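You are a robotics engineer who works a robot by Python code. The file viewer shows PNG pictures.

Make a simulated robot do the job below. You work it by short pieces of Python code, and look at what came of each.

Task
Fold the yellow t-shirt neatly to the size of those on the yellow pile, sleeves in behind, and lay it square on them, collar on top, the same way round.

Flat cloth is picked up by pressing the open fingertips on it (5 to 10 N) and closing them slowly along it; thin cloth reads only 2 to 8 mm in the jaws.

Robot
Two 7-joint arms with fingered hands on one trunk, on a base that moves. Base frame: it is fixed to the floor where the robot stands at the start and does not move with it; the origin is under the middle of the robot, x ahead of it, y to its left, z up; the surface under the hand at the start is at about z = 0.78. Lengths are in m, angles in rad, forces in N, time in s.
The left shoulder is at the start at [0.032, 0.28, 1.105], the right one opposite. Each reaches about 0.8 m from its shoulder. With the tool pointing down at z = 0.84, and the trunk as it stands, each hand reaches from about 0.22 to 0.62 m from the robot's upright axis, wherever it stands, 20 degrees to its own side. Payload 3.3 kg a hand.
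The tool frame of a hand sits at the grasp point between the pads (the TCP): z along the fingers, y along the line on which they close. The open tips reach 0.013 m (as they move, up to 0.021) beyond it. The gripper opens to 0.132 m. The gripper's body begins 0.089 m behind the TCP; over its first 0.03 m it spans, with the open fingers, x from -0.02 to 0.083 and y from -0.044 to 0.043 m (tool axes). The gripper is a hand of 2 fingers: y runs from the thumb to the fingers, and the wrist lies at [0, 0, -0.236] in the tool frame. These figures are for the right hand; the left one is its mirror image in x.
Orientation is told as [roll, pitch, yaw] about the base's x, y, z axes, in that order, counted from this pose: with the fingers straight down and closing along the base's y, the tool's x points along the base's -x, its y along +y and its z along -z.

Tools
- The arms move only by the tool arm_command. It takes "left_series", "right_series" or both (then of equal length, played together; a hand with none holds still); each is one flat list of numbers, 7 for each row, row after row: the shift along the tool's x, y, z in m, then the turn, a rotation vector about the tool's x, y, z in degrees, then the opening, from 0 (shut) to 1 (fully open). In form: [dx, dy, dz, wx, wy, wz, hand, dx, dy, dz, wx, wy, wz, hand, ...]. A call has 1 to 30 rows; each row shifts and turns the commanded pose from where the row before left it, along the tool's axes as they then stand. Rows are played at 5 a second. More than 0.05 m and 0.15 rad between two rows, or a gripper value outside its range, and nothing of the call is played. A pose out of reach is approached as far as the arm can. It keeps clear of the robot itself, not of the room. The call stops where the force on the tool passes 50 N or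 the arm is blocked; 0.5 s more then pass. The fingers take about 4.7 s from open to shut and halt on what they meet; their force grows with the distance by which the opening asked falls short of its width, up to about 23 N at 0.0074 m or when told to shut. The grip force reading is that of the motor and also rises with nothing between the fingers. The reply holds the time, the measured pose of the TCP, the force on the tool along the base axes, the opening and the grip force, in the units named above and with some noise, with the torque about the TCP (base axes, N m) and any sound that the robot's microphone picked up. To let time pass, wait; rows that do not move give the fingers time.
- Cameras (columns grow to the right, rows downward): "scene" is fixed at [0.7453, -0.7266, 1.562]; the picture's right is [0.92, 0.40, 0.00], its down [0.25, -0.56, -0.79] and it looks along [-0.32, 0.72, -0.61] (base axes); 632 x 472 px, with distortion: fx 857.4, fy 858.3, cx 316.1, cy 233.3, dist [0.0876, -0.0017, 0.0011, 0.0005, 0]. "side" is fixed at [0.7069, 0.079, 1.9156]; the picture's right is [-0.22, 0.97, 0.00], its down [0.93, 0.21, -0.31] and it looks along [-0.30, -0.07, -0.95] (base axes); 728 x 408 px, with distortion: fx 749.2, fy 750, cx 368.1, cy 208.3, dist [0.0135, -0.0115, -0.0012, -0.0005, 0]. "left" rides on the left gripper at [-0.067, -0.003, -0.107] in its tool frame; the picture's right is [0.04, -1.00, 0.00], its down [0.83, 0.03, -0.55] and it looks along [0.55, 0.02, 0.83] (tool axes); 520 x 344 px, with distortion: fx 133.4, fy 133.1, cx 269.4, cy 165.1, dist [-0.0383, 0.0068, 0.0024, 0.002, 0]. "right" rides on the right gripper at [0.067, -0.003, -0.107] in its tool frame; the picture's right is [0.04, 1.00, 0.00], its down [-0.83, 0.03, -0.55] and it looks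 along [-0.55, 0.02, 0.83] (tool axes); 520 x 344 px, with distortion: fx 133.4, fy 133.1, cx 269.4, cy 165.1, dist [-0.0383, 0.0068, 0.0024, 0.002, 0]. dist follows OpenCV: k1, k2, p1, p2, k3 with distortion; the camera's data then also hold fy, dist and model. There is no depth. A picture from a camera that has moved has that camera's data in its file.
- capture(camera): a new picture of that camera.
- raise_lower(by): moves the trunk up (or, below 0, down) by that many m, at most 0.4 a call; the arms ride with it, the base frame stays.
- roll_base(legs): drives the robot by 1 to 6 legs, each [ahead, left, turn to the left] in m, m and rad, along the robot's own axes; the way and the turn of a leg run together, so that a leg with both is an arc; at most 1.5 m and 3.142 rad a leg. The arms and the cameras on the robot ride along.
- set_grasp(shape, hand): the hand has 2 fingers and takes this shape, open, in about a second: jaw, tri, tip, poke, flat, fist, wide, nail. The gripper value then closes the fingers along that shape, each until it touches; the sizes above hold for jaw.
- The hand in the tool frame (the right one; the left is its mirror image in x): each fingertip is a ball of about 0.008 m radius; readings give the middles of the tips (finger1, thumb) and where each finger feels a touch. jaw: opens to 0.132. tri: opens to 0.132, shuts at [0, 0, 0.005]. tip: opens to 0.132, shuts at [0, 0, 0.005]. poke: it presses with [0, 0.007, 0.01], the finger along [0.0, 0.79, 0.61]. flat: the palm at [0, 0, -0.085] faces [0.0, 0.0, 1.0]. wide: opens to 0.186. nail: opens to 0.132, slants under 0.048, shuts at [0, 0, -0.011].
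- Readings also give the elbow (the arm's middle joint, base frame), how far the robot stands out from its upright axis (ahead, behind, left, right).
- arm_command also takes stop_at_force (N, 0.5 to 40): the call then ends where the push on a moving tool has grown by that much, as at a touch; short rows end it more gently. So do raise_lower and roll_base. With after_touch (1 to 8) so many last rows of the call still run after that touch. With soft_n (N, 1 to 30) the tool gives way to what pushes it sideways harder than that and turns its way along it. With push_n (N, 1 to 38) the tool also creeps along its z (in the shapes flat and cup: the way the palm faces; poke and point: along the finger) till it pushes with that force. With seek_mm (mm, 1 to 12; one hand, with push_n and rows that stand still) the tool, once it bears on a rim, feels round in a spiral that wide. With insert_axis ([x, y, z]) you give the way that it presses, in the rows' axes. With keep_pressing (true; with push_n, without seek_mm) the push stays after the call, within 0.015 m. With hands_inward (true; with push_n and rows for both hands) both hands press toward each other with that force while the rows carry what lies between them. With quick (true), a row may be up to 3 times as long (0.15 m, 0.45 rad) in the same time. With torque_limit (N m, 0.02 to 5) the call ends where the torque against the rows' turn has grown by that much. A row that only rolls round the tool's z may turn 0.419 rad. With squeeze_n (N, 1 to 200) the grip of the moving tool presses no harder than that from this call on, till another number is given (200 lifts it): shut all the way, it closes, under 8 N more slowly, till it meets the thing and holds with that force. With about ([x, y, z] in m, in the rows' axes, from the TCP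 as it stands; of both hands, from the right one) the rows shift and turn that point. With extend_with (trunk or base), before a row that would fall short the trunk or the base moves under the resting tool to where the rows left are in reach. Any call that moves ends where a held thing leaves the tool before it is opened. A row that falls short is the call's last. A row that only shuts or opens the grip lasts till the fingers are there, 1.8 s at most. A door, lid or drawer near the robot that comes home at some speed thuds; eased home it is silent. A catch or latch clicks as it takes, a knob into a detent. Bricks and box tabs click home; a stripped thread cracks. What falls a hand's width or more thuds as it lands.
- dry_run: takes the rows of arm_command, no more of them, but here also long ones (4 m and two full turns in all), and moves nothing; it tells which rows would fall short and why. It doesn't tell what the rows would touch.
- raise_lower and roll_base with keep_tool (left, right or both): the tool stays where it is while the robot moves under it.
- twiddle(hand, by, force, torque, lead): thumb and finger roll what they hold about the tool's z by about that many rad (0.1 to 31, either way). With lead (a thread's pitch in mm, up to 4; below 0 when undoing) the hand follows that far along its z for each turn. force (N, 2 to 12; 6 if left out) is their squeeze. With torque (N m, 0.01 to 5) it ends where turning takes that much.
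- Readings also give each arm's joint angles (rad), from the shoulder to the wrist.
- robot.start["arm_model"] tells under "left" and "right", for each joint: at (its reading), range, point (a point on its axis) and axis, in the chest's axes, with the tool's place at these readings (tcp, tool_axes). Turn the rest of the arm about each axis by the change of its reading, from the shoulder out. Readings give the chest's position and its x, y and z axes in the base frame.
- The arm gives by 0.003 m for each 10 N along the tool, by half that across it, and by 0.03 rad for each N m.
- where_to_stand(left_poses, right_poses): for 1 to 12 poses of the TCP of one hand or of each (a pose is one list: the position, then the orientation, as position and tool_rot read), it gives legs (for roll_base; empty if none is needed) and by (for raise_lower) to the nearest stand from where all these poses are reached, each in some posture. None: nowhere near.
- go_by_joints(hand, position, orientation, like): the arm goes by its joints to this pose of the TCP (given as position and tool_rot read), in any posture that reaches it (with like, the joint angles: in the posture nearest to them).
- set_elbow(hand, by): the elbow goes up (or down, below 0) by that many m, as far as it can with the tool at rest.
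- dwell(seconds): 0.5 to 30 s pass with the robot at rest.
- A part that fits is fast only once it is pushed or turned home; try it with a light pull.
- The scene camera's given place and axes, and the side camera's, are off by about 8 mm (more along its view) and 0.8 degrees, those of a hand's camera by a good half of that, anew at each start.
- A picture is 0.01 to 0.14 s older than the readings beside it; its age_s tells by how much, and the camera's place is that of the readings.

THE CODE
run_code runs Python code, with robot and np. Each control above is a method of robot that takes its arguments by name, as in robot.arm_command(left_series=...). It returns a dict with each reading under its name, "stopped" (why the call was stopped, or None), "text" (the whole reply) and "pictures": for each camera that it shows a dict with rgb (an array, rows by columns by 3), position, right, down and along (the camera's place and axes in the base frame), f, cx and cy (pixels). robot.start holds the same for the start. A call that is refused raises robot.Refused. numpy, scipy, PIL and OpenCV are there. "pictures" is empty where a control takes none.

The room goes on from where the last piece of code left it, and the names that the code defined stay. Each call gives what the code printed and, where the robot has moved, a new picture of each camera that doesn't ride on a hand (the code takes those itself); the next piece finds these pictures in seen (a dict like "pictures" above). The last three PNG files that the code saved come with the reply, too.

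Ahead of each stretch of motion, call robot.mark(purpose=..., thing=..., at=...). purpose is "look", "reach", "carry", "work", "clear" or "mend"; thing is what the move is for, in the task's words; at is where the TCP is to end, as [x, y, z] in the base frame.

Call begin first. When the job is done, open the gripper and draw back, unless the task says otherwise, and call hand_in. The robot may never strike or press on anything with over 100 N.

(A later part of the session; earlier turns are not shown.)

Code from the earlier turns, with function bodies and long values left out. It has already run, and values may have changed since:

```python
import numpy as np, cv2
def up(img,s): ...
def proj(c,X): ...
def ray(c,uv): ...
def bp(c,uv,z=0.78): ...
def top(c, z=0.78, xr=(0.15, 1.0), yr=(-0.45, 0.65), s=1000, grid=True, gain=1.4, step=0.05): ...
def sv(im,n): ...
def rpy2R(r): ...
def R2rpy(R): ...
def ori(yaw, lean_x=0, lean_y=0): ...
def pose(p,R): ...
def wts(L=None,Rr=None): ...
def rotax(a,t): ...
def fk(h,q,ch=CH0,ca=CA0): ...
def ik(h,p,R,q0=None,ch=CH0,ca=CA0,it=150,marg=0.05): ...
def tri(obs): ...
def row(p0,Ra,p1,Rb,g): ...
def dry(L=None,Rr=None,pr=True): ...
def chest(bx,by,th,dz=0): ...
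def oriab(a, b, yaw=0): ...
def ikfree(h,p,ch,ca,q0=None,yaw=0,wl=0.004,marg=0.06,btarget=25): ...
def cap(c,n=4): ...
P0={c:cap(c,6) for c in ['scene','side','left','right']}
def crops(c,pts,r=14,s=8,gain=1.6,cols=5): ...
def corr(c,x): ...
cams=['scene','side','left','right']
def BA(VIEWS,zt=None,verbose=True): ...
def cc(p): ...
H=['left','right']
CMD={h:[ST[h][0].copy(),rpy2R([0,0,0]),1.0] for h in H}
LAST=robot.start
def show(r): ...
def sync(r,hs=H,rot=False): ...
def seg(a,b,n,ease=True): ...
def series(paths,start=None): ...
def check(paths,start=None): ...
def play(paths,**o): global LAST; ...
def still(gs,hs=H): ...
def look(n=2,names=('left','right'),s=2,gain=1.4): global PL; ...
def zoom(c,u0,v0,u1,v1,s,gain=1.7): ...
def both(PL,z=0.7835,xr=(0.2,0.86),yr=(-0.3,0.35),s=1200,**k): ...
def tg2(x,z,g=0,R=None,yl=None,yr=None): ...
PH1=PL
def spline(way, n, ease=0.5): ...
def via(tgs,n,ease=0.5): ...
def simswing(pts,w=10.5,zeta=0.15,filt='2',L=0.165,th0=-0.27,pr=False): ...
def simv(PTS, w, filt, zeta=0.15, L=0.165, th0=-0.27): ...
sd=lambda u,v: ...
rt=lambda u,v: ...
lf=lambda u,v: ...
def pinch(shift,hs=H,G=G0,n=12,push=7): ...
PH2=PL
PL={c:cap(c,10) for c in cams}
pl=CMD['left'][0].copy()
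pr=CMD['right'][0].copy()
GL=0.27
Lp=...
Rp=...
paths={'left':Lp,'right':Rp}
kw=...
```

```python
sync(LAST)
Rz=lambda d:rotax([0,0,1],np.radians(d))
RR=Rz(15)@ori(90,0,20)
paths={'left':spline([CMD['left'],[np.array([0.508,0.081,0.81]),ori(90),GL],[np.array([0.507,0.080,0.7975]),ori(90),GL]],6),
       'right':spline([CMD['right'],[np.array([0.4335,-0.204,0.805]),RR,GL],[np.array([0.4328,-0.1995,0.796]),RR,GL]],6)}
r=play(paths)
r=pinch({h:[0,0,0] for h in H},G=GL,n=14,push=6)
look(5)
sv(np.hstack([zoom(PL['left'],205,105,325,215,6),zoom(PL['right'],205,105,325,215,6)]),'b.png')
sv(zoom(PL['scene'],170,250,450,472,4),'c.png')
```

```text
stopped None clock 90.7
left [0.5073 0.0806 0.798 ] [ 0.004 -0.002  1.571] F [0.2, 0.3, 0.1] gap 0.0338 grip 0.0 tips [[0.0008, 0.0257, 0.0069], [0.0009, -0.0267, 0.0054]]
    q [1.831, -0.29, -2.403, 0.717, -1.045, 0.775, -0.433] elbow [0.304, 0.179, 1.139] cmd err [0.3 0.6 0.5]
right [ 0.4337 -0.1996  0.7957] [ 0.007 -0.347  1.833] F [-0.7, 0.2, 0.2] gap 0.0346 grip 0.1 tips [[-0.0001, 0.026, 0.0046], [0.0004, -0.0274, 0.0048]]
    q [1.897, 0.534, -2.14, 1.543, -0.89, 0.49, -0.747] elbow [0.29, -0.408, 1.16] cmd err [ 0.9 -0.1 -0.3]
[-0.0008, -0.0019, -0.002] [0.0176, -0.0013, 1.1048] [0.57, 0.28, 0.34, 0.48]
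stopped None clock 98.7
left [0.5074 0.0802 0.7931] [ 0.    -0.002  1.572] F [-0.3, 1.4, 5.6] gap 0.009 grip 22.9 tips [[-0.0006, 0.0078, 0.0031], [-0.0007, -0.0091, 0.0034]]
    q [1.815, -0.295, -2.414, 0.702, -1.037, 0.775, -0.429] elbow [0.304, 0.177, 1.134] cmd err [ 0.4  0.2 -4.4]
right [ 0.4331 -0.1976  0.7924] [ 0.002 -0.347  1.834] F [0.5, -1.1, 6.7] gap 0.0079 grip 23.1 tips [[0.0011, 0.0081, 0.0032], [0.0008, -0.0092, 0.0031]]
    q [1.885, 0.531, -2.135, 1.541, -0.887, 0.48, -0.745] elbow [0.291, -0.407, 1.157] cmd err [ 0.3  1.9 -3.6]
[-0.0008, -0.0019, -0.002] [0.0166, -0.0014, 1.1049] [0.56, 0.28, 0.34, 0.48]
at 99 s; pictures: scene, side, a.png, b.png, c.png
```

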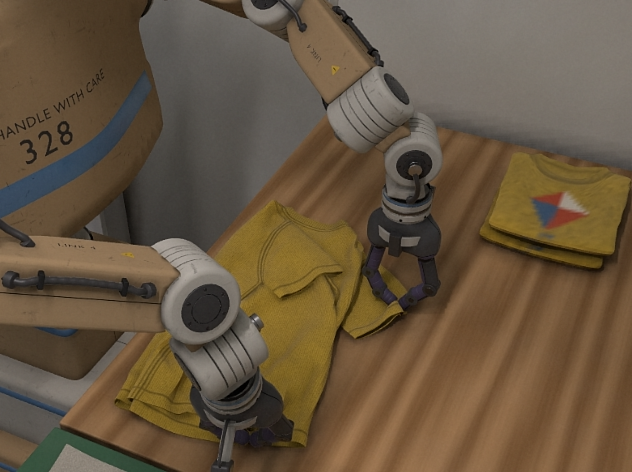

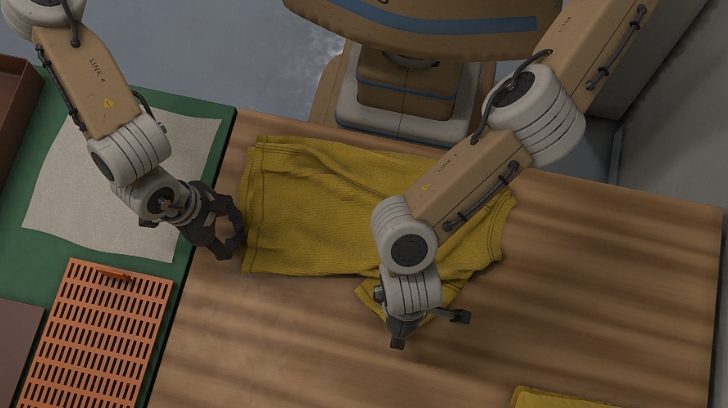

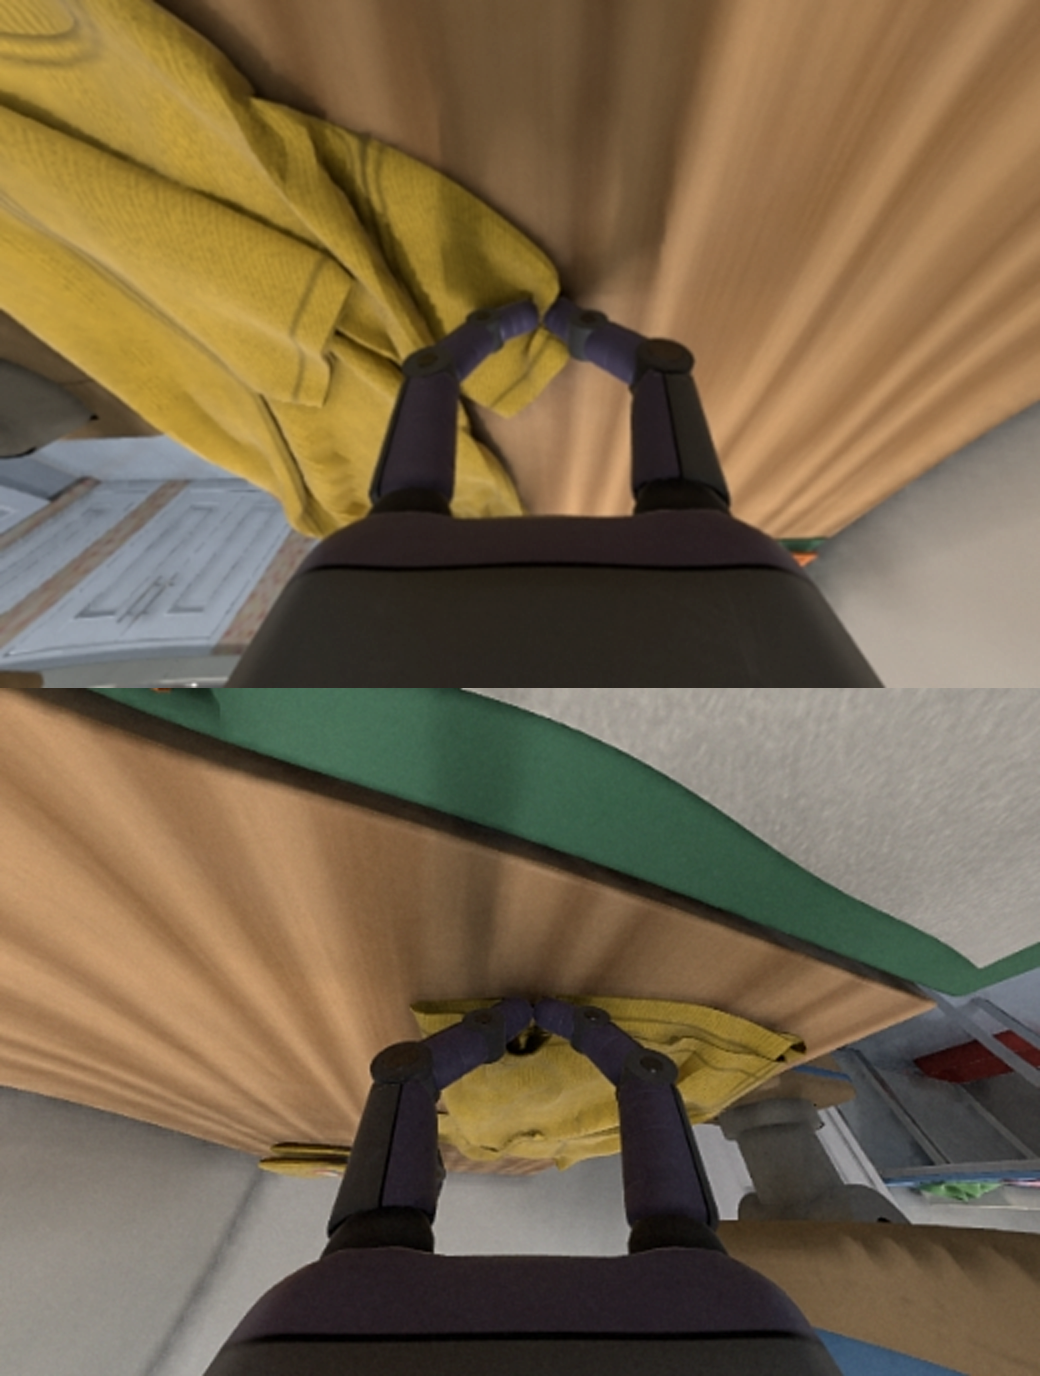

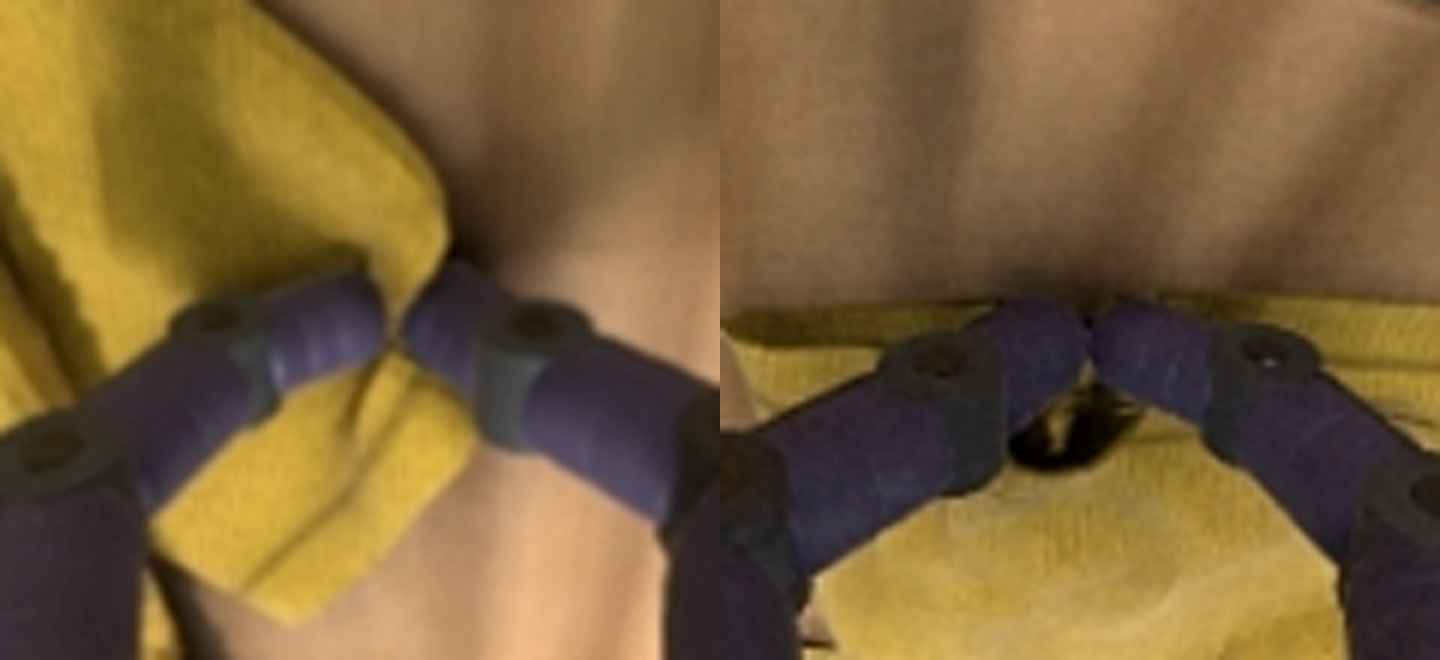

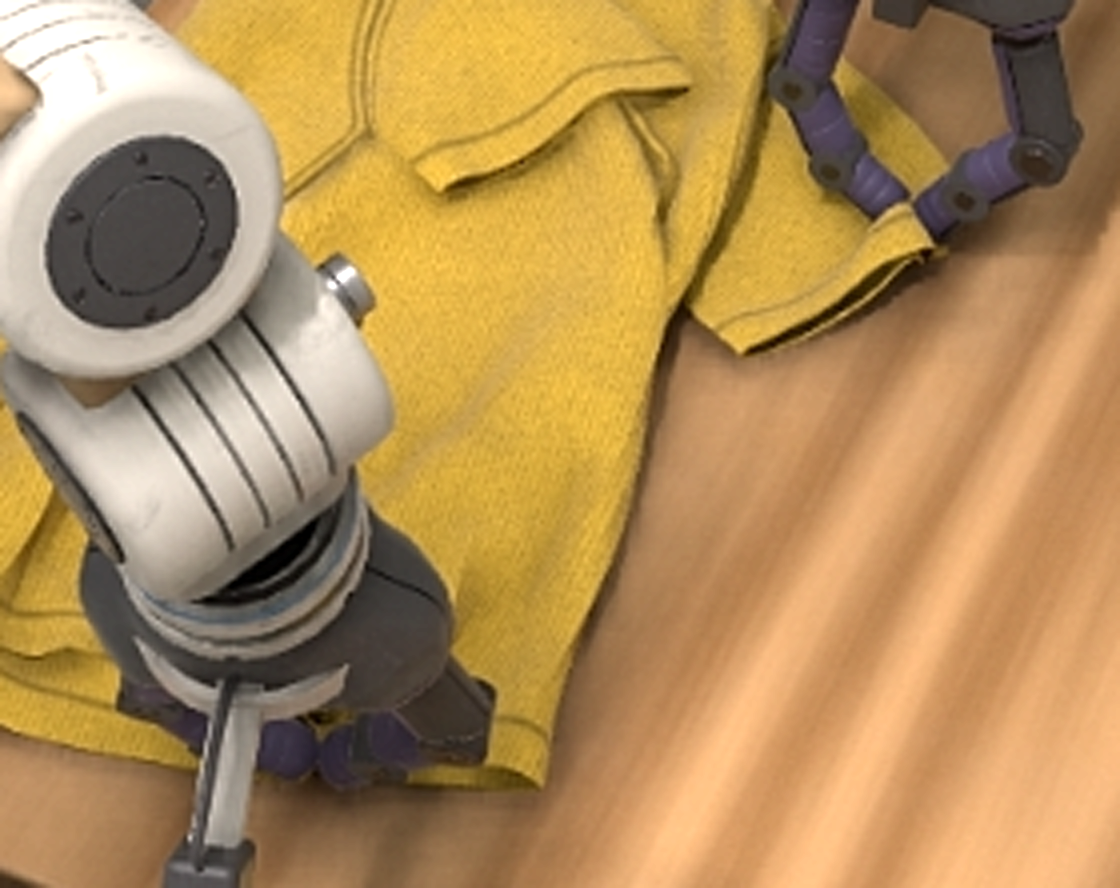

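```python
sync(LAST)
robot.mark(purpose='mend',thing='yellow t-shirt: lift it by sleeve tip and side seam to hang straight',at=[0.52,0.095,0.95])
A=lambda *v:np.array(v,float)
paths={'left':spline([CMD['left'],[A(0.52,0.086,0.85),ori(90,5),0],[A(0.52,0.095,0.95),ori(90,12),0]],10),
       'right':spline([CMD['right'],[A(0.46,-0.212,0.815),Rz(8)@ori(90,0,20),0],[A(0.505,-0.22,0.85),ori(90,5,15),0],[A(0.515,-0.22,0.89),ori(90,10,12),0]],10)}
if check(paths):
    r=play(paths)
    look(5)
    sv(np.hstack([zoom(PL['left'],185,85,345,235,4.5),zoom(PL['right'],185,85,345,235,4.5)]),'b.png')
    sv(zoom(PL['scene'],100,150,500,472,3),'c.png')
```

```text
left_series 10 max step 0.0196 0.028
right_series 10 max step 0.0184 0.058
every row is in reach
stopped None clock 101.7
left [0.52  0.095 0.947] [-0.201 -0.003  1.569] F [0.1, -0.2, -0.3] gap 0.0086 grip 23.0 tips [[-0.0006, 0.0078, 0.0031], [-0.0007, -0.0091, 0.0034]]
    q [2.197, -0.108, -2.147, 1.059, -1.201, 0.609, -0.398] elbow [0.282, 0.225, 1.246] cmd err [ 0.  0. -3.]
right [ 0.5148 -0.2201  0.887 ] [-0.171 -0.211  1.59 ] F [-0.7, 0.4, -0.1] gap 0.005 grip 10.6 tips [[0.0003, 0.0064, 0.003], [0.0002, -0.009, 0.0041]]
    q [2.077, 0.478, -2.075, 1.438, -1.042, 0.407, -0.543] elbow [0.281, -0.392, 1.209] cmd err [-0.2 -0.1 -3. ]
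[-0.0008, -0.0019, -0.002] [0.0175, -0.0012, 1.1048] [0.57, 0.28, 0.34, 0.47]
at 102 s; pictures: scene, side, a.png, b.png, c.png
```

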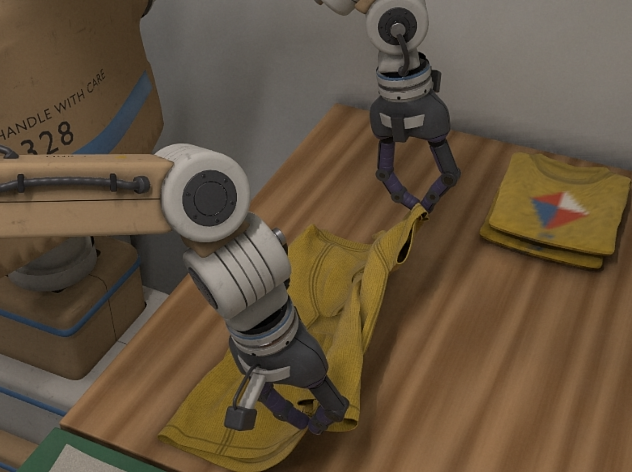

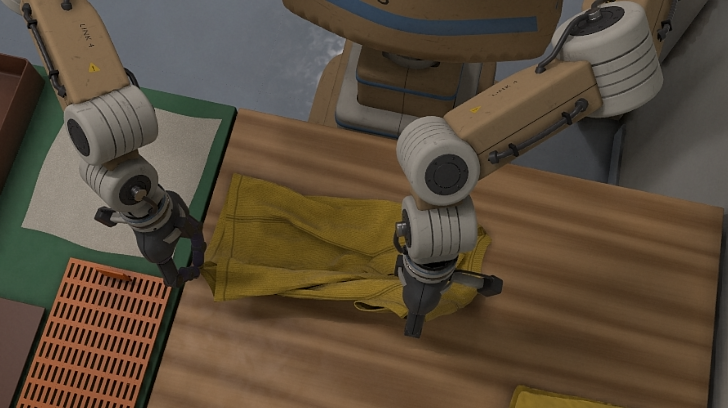

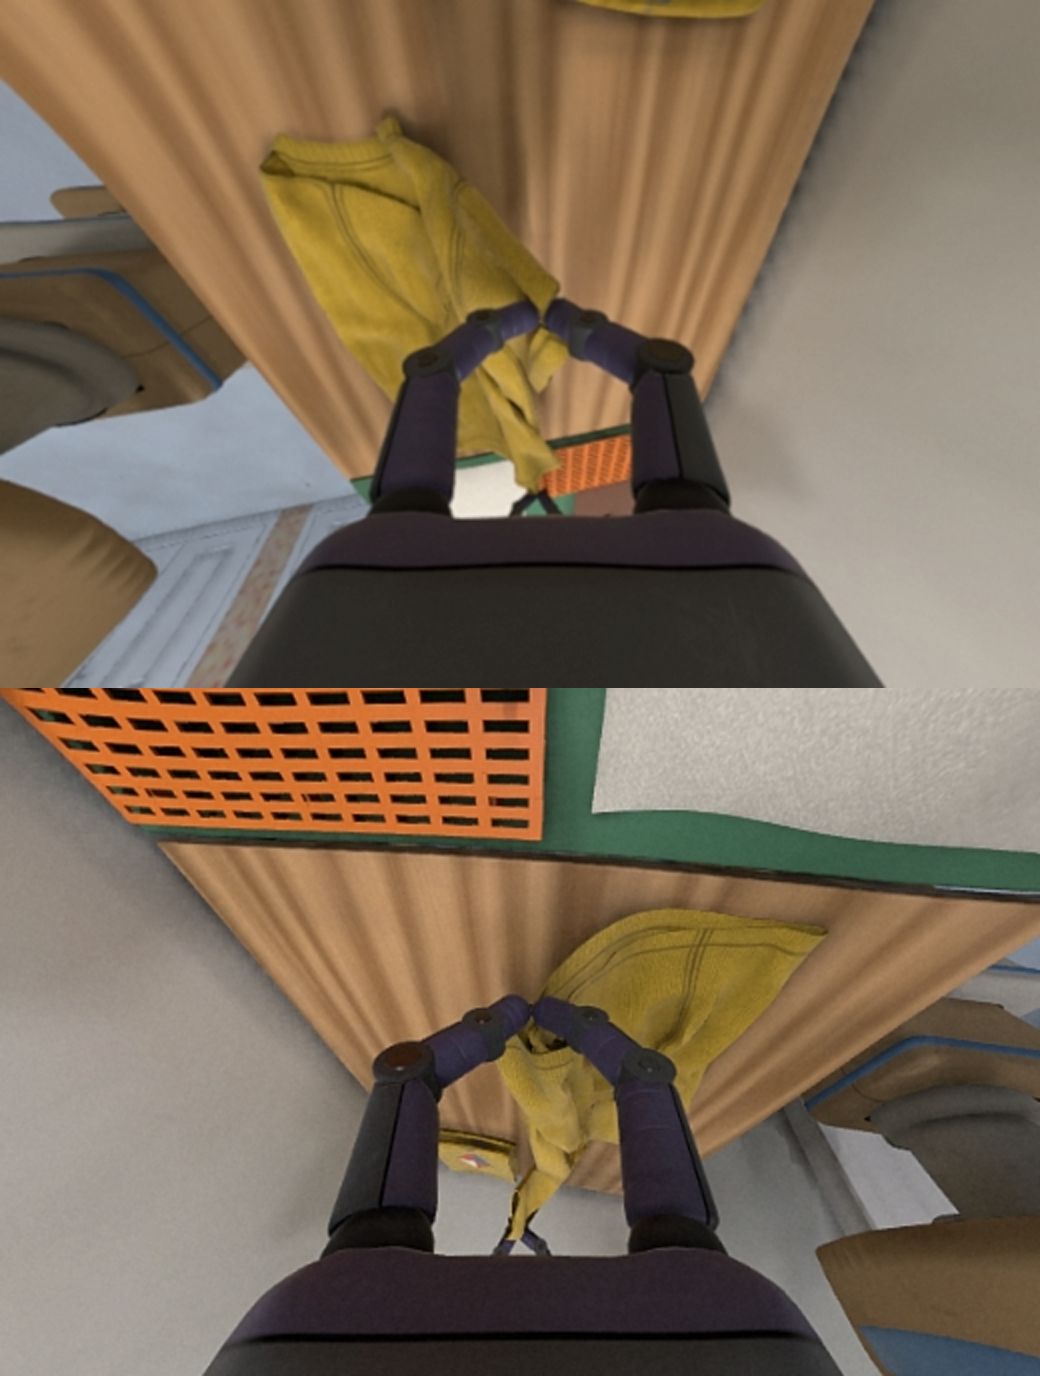

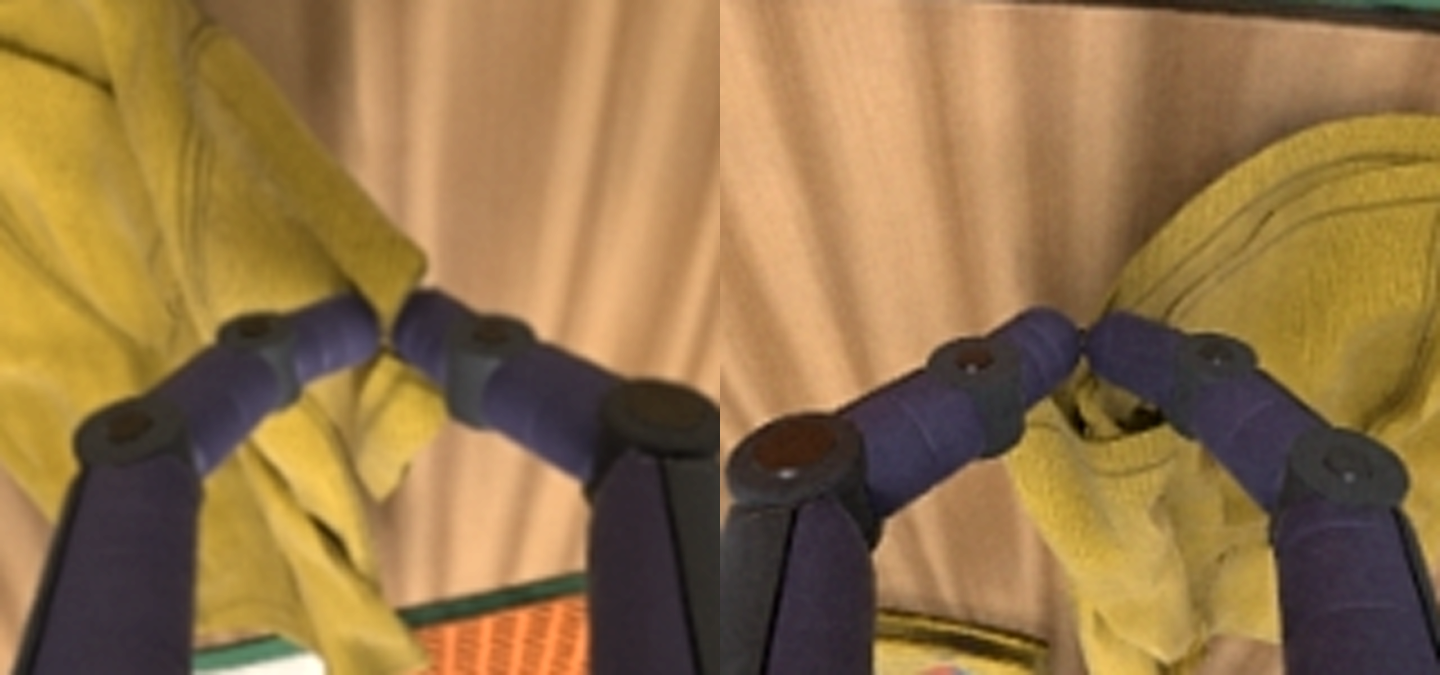

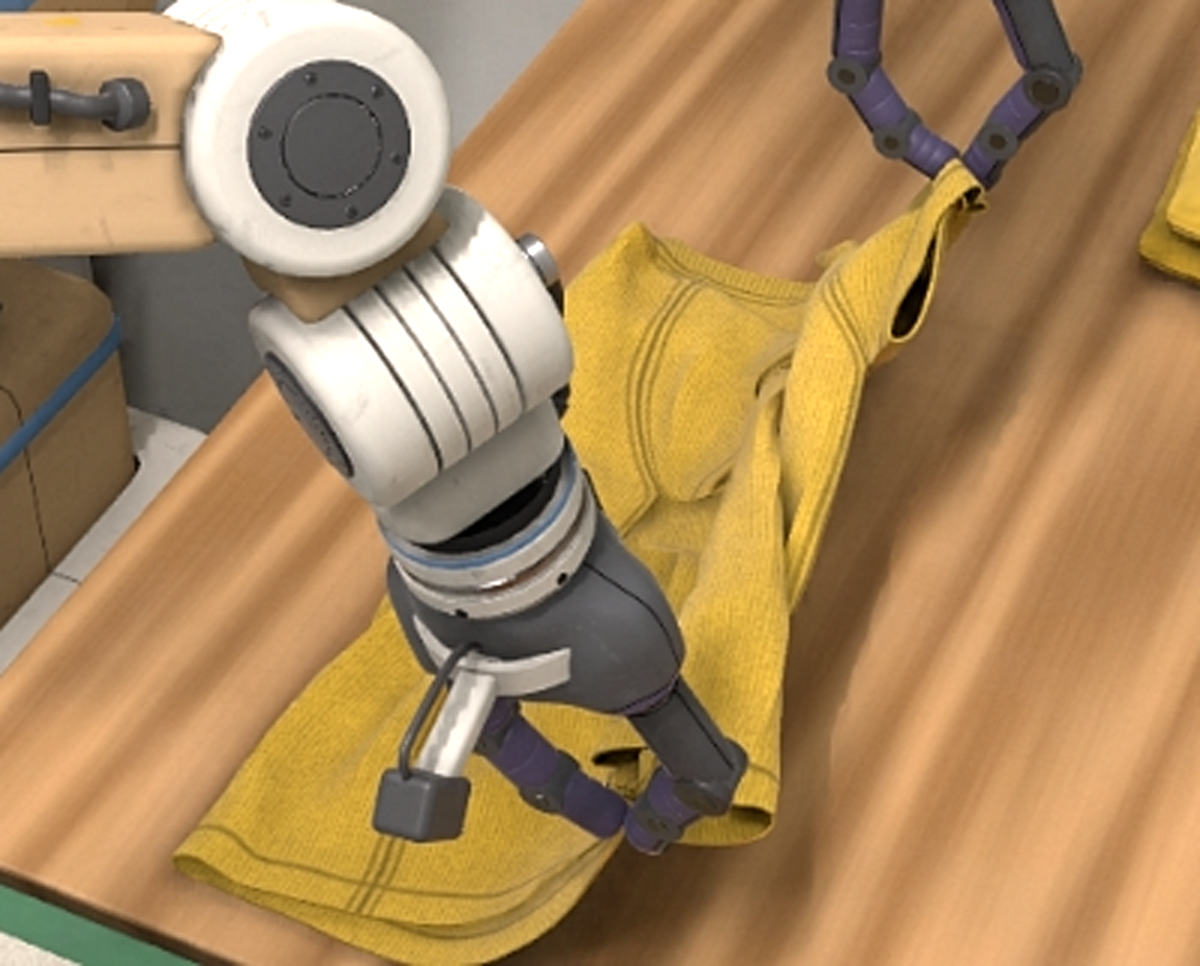

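```python
sync(LAST)
paths={'left':spline([CMD['left'],[A(0.46,0.095,1.07),ori(90,15),0],[A(0.39,0.095,1.225),ori(90,22),0]],24),
       'right':spline([CMD['right'],[A(0.46,-0.213,1.005),ori(90,10,15),0],[A(0.39,-0.213,1.155),ori(90,12,20),0]],24)}
if check(paths):
    r=play(paths)
    look(5)
    sv(np.hstack([zoom(PL['left'],185,85,345,235,4.5),zoom(PL['right'],185,85,345,235,4.5)]),'b.png')
    sv(zoom(PL['scene'],50,0,500,472,2.5),'c.png')
```

```text
left_series 24 max step 0.016 0.011
right_series 24 max step 0.0154 0.009
every row is in reach
stopped None clock 107.2
left [0.3905 0.0944 1.2262] [-0.384 -0.003  1.569] F [0.1, -0.1, -0.4] gap 0.0086 grip 22.6 tips [[-0.0006, 0.0078, 0.0031], [-0.0007, -0.0091, 0.0034]]
    q [2.967, -0.241, -2.337, 1.004, -1.463, 1.279, -0.667] elbow [0.115, 0.191, 1.372] cmd err [ 0.5 -0.6  1.2]
right [ 0.3911 -0.2127  1.1567] [-0.206 -0.346  1.609] F [-0.4, 0.5, -0.4] gap 0.005 grip 10.8 tips [[0.0003, 0.0064, 0.003], [0.0002, -0.009, 0.0041]]
    q [2.779, 0.545, -2.049, 1.545, -1.319, 0.981, -0.48] elbow [0.151, -0.41, 1.34] cmd err [1.1 0.3 1.7]
[-0.0008, -0.0019, -0.002] [0.0153, -0.0013, 1.1064] [0.44, 0.28, 0.34, 0.49]
at 108 s; pictures: scene, side, a.png, b.png, c.png
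```

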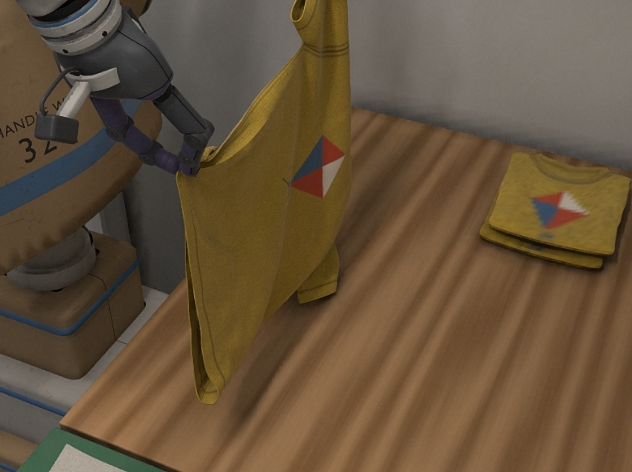

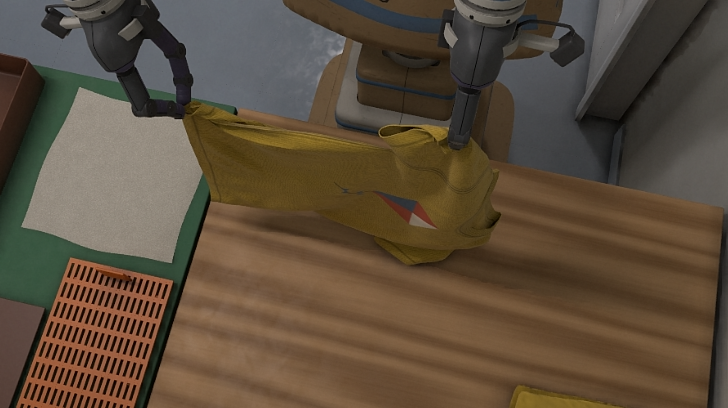

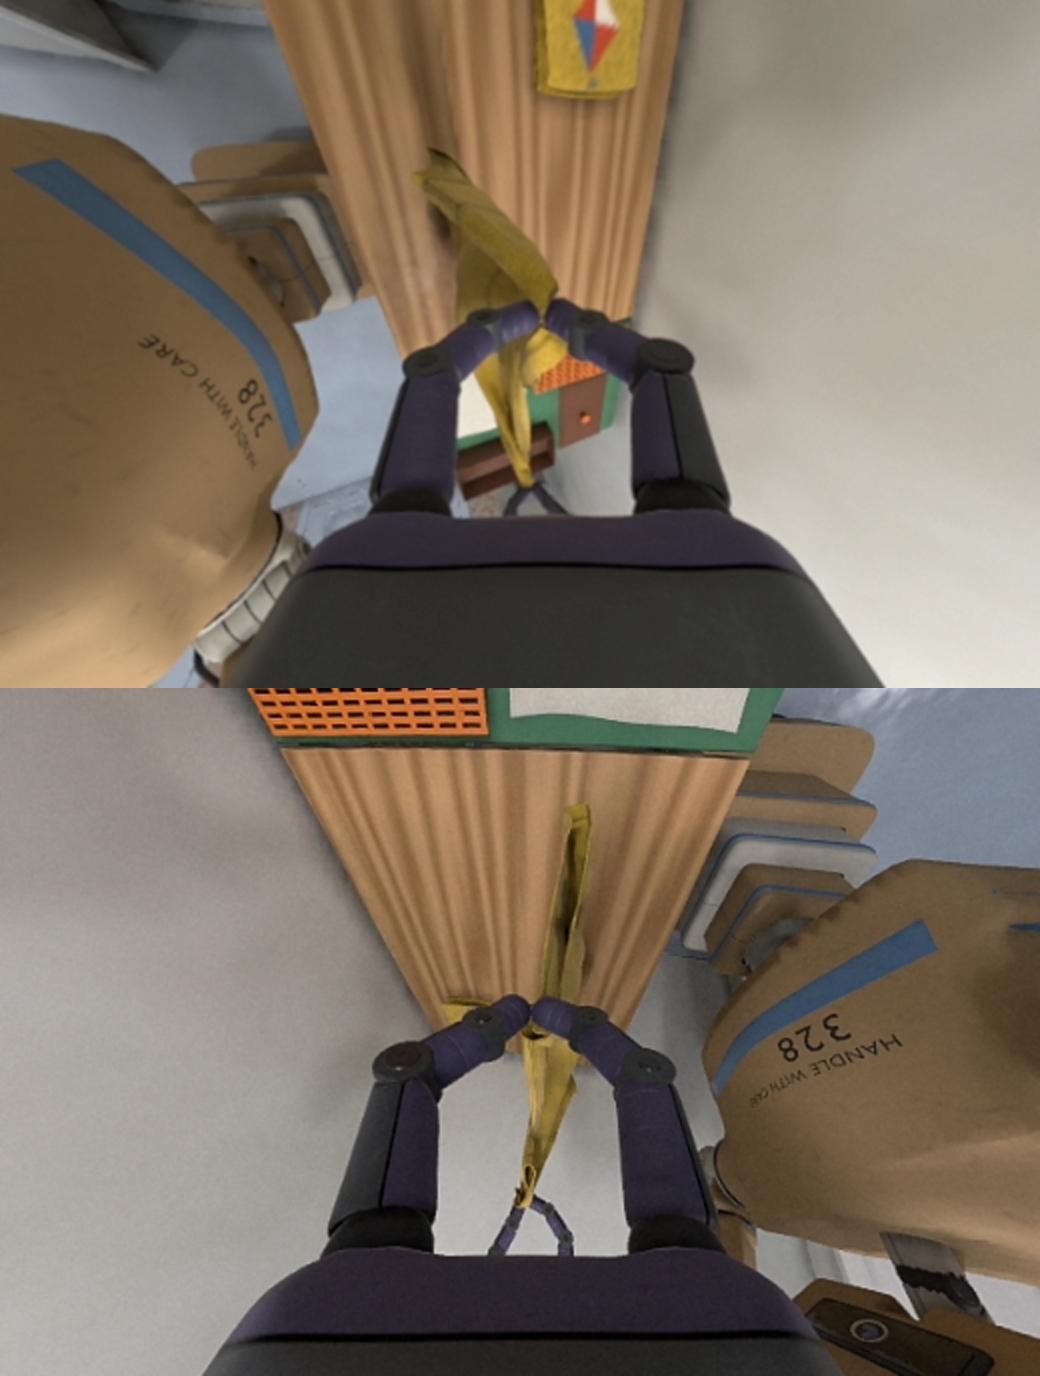

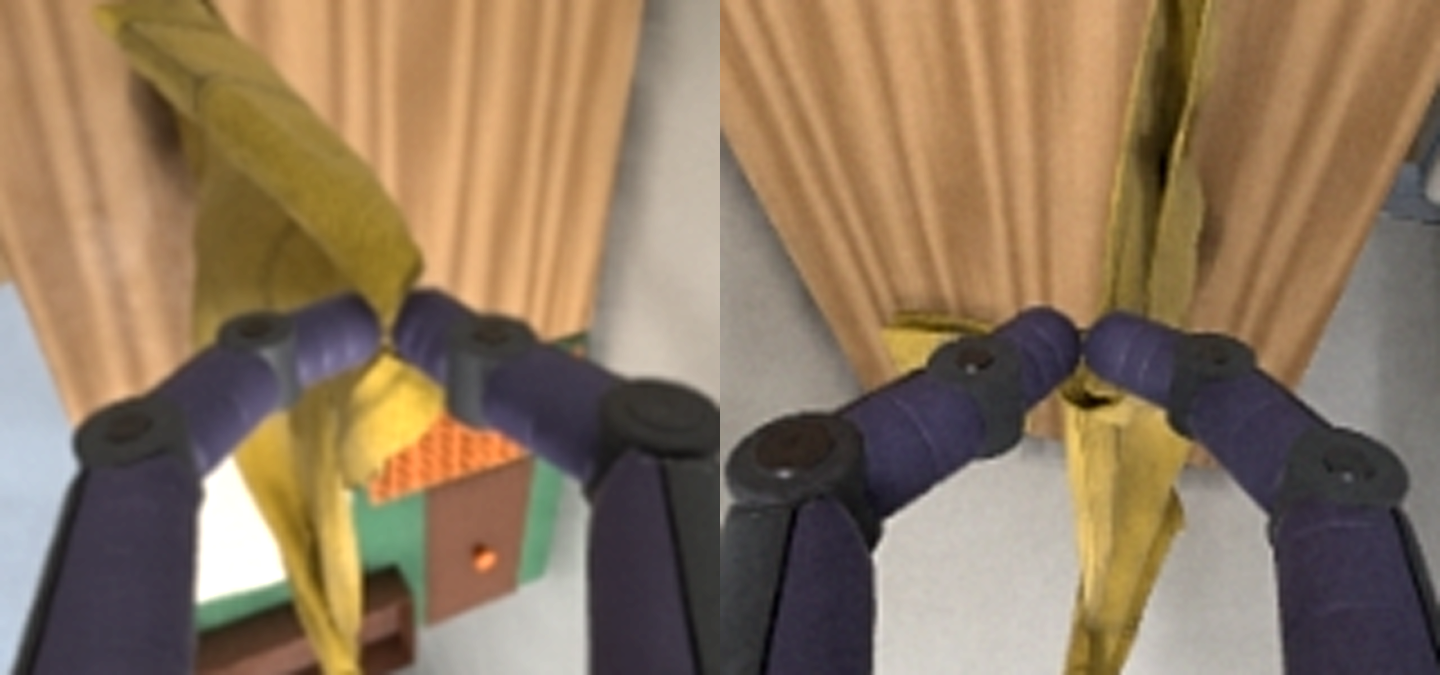

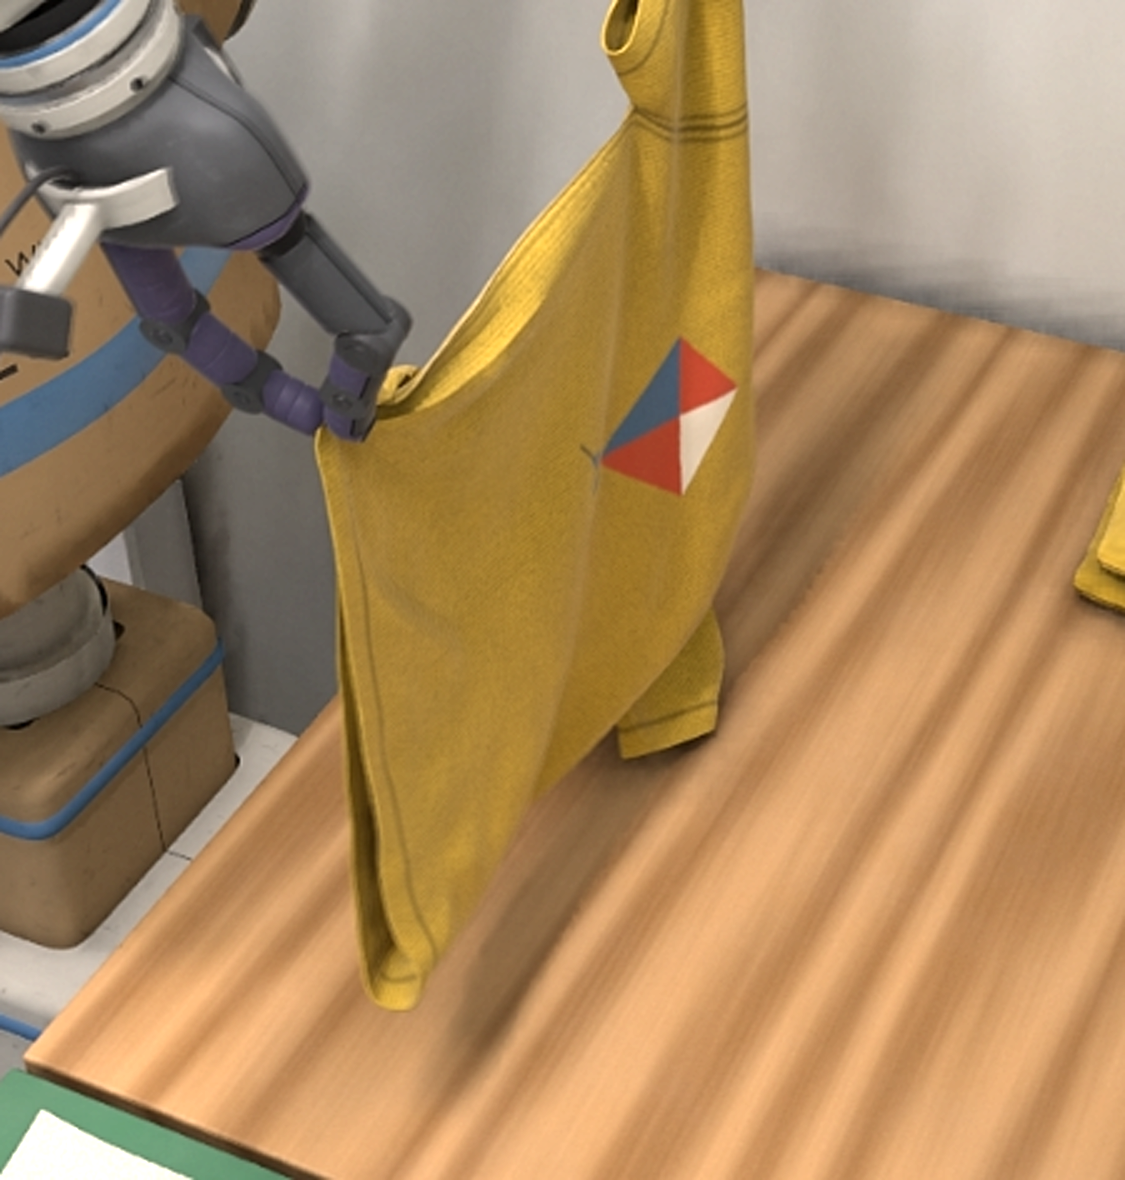

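```python
kw=dict(xr=(-1.3,0.3),yr=(-0.9,0.7),s=450,step=0.2)
sv(np.hstack([top(cc(P0['left']),0.0,**kw),top(cc(PH2['right']),0.0,**kw)]),'a.png')
sv(np.hstack([top(cc(P0['side']),0.0,**kw),top(cc(PH1['left']),0.0,**kw)]),'b.png')
S_,D_,L_,R_=[cc(PL[c]) for c in cams]
print(tri([(S_,(207,403)),(R_,(289,58))]))
print(bp(S_,[(299,303),(337,292)],0.783),bp(D_,[(412,265),(374,240)],0.783))
```

```text
(array([ 0.40367398, -0.22617383,  0.86843917]), [array([ 0.5, -0.3]), array([ 0.2, -0.2])])
[[0.38737124 0.03116439 0.783     ]
 [0.42479325 0.07180043 0.783     ]] [[0.42137287 0.07793364 0.783     ]
 [0.39521632 0.01194171 0.783     ]]
at 108 s; pictures: a.png, b.png
```

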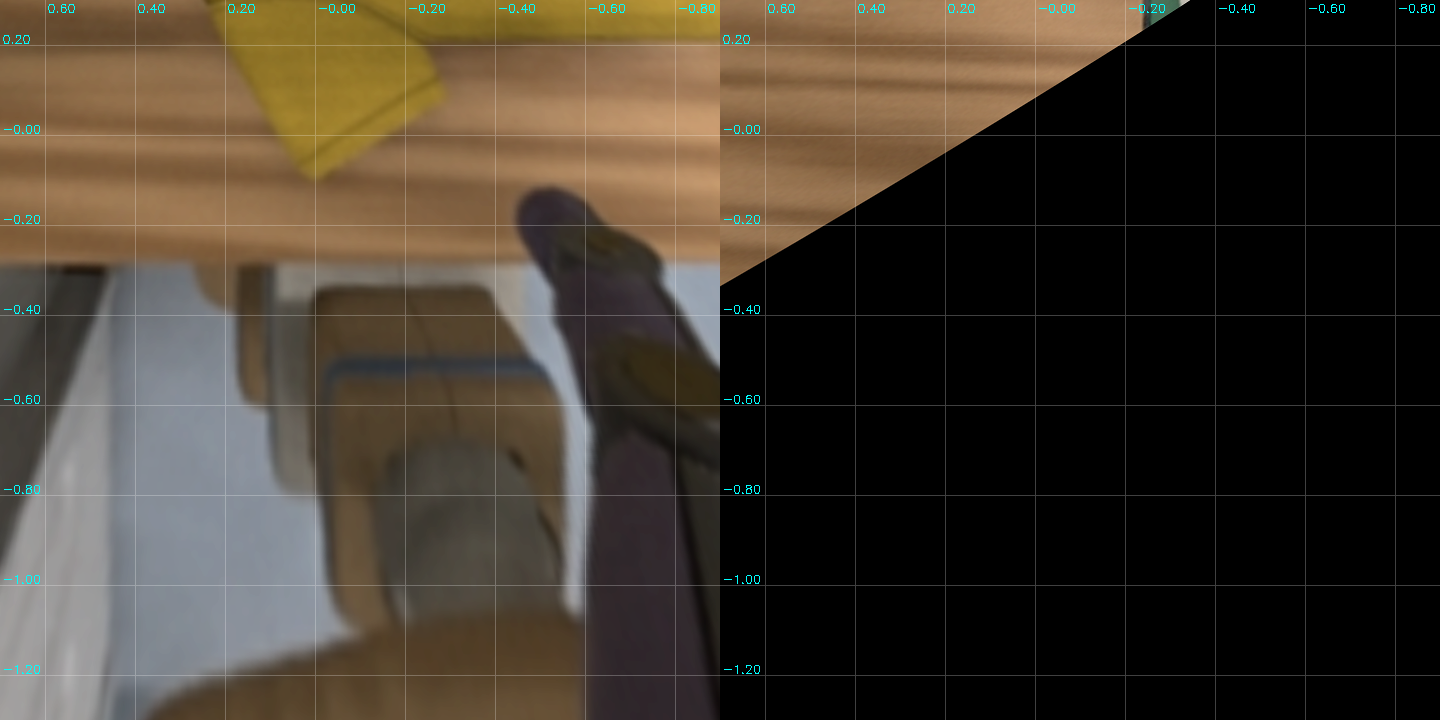

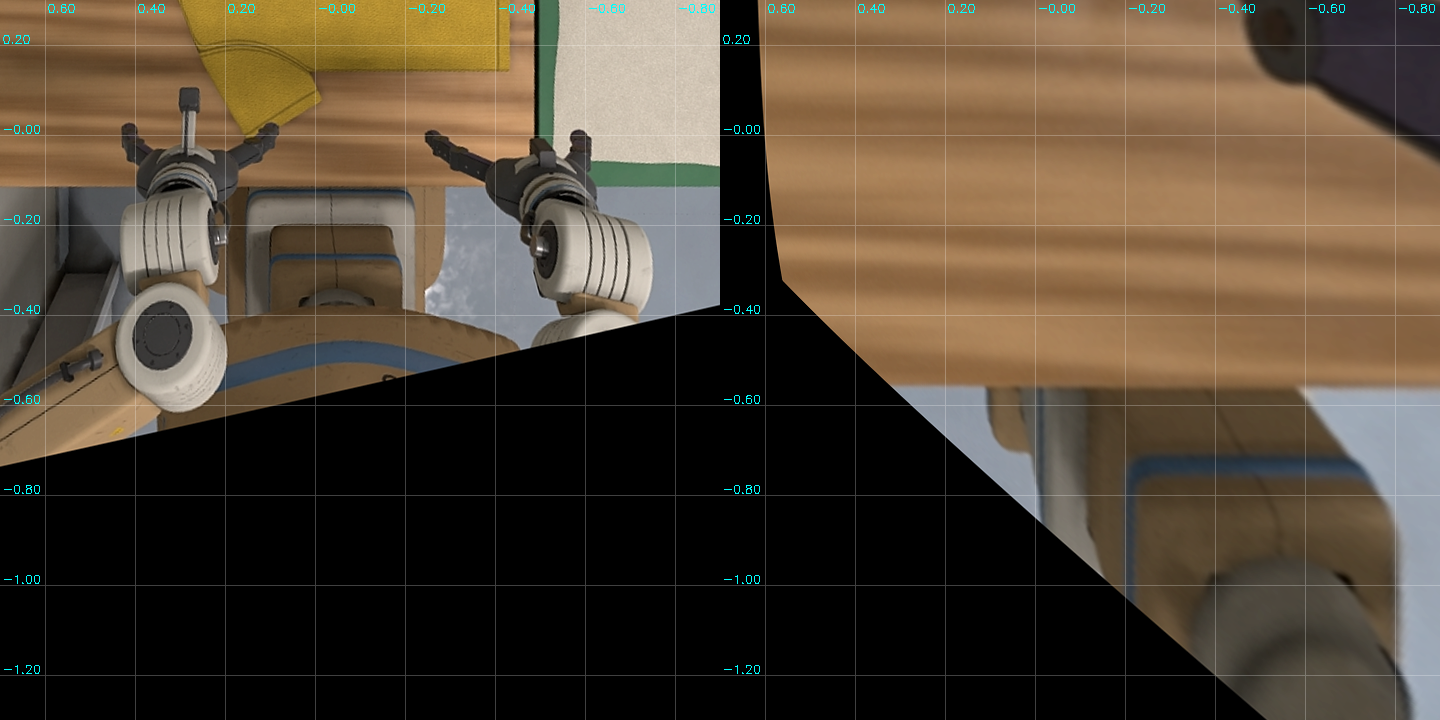

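```python
PL={c:cap(c,10) for c in cams}
sv(np.vstack([np.hstack([zoom(PL['scene'],165,110,265,200,7,1.9),zoom(PL['side'],170,85,270,175,7,1.9)]),np.hstack([zoom(PL['scene'],160,340,260,420,7,1.9),zoom(PL['right'],235,40,335,120,7,1.9)])]),'a.png')
sv(np.hstack([zoom(PL['right'],235,140,315,270,7,1.9),zoom(PL['left'],220,150,300,280,7,1.9)]),'b.png')
```

```text
at 108 s; pictures: a.png, b.png
```

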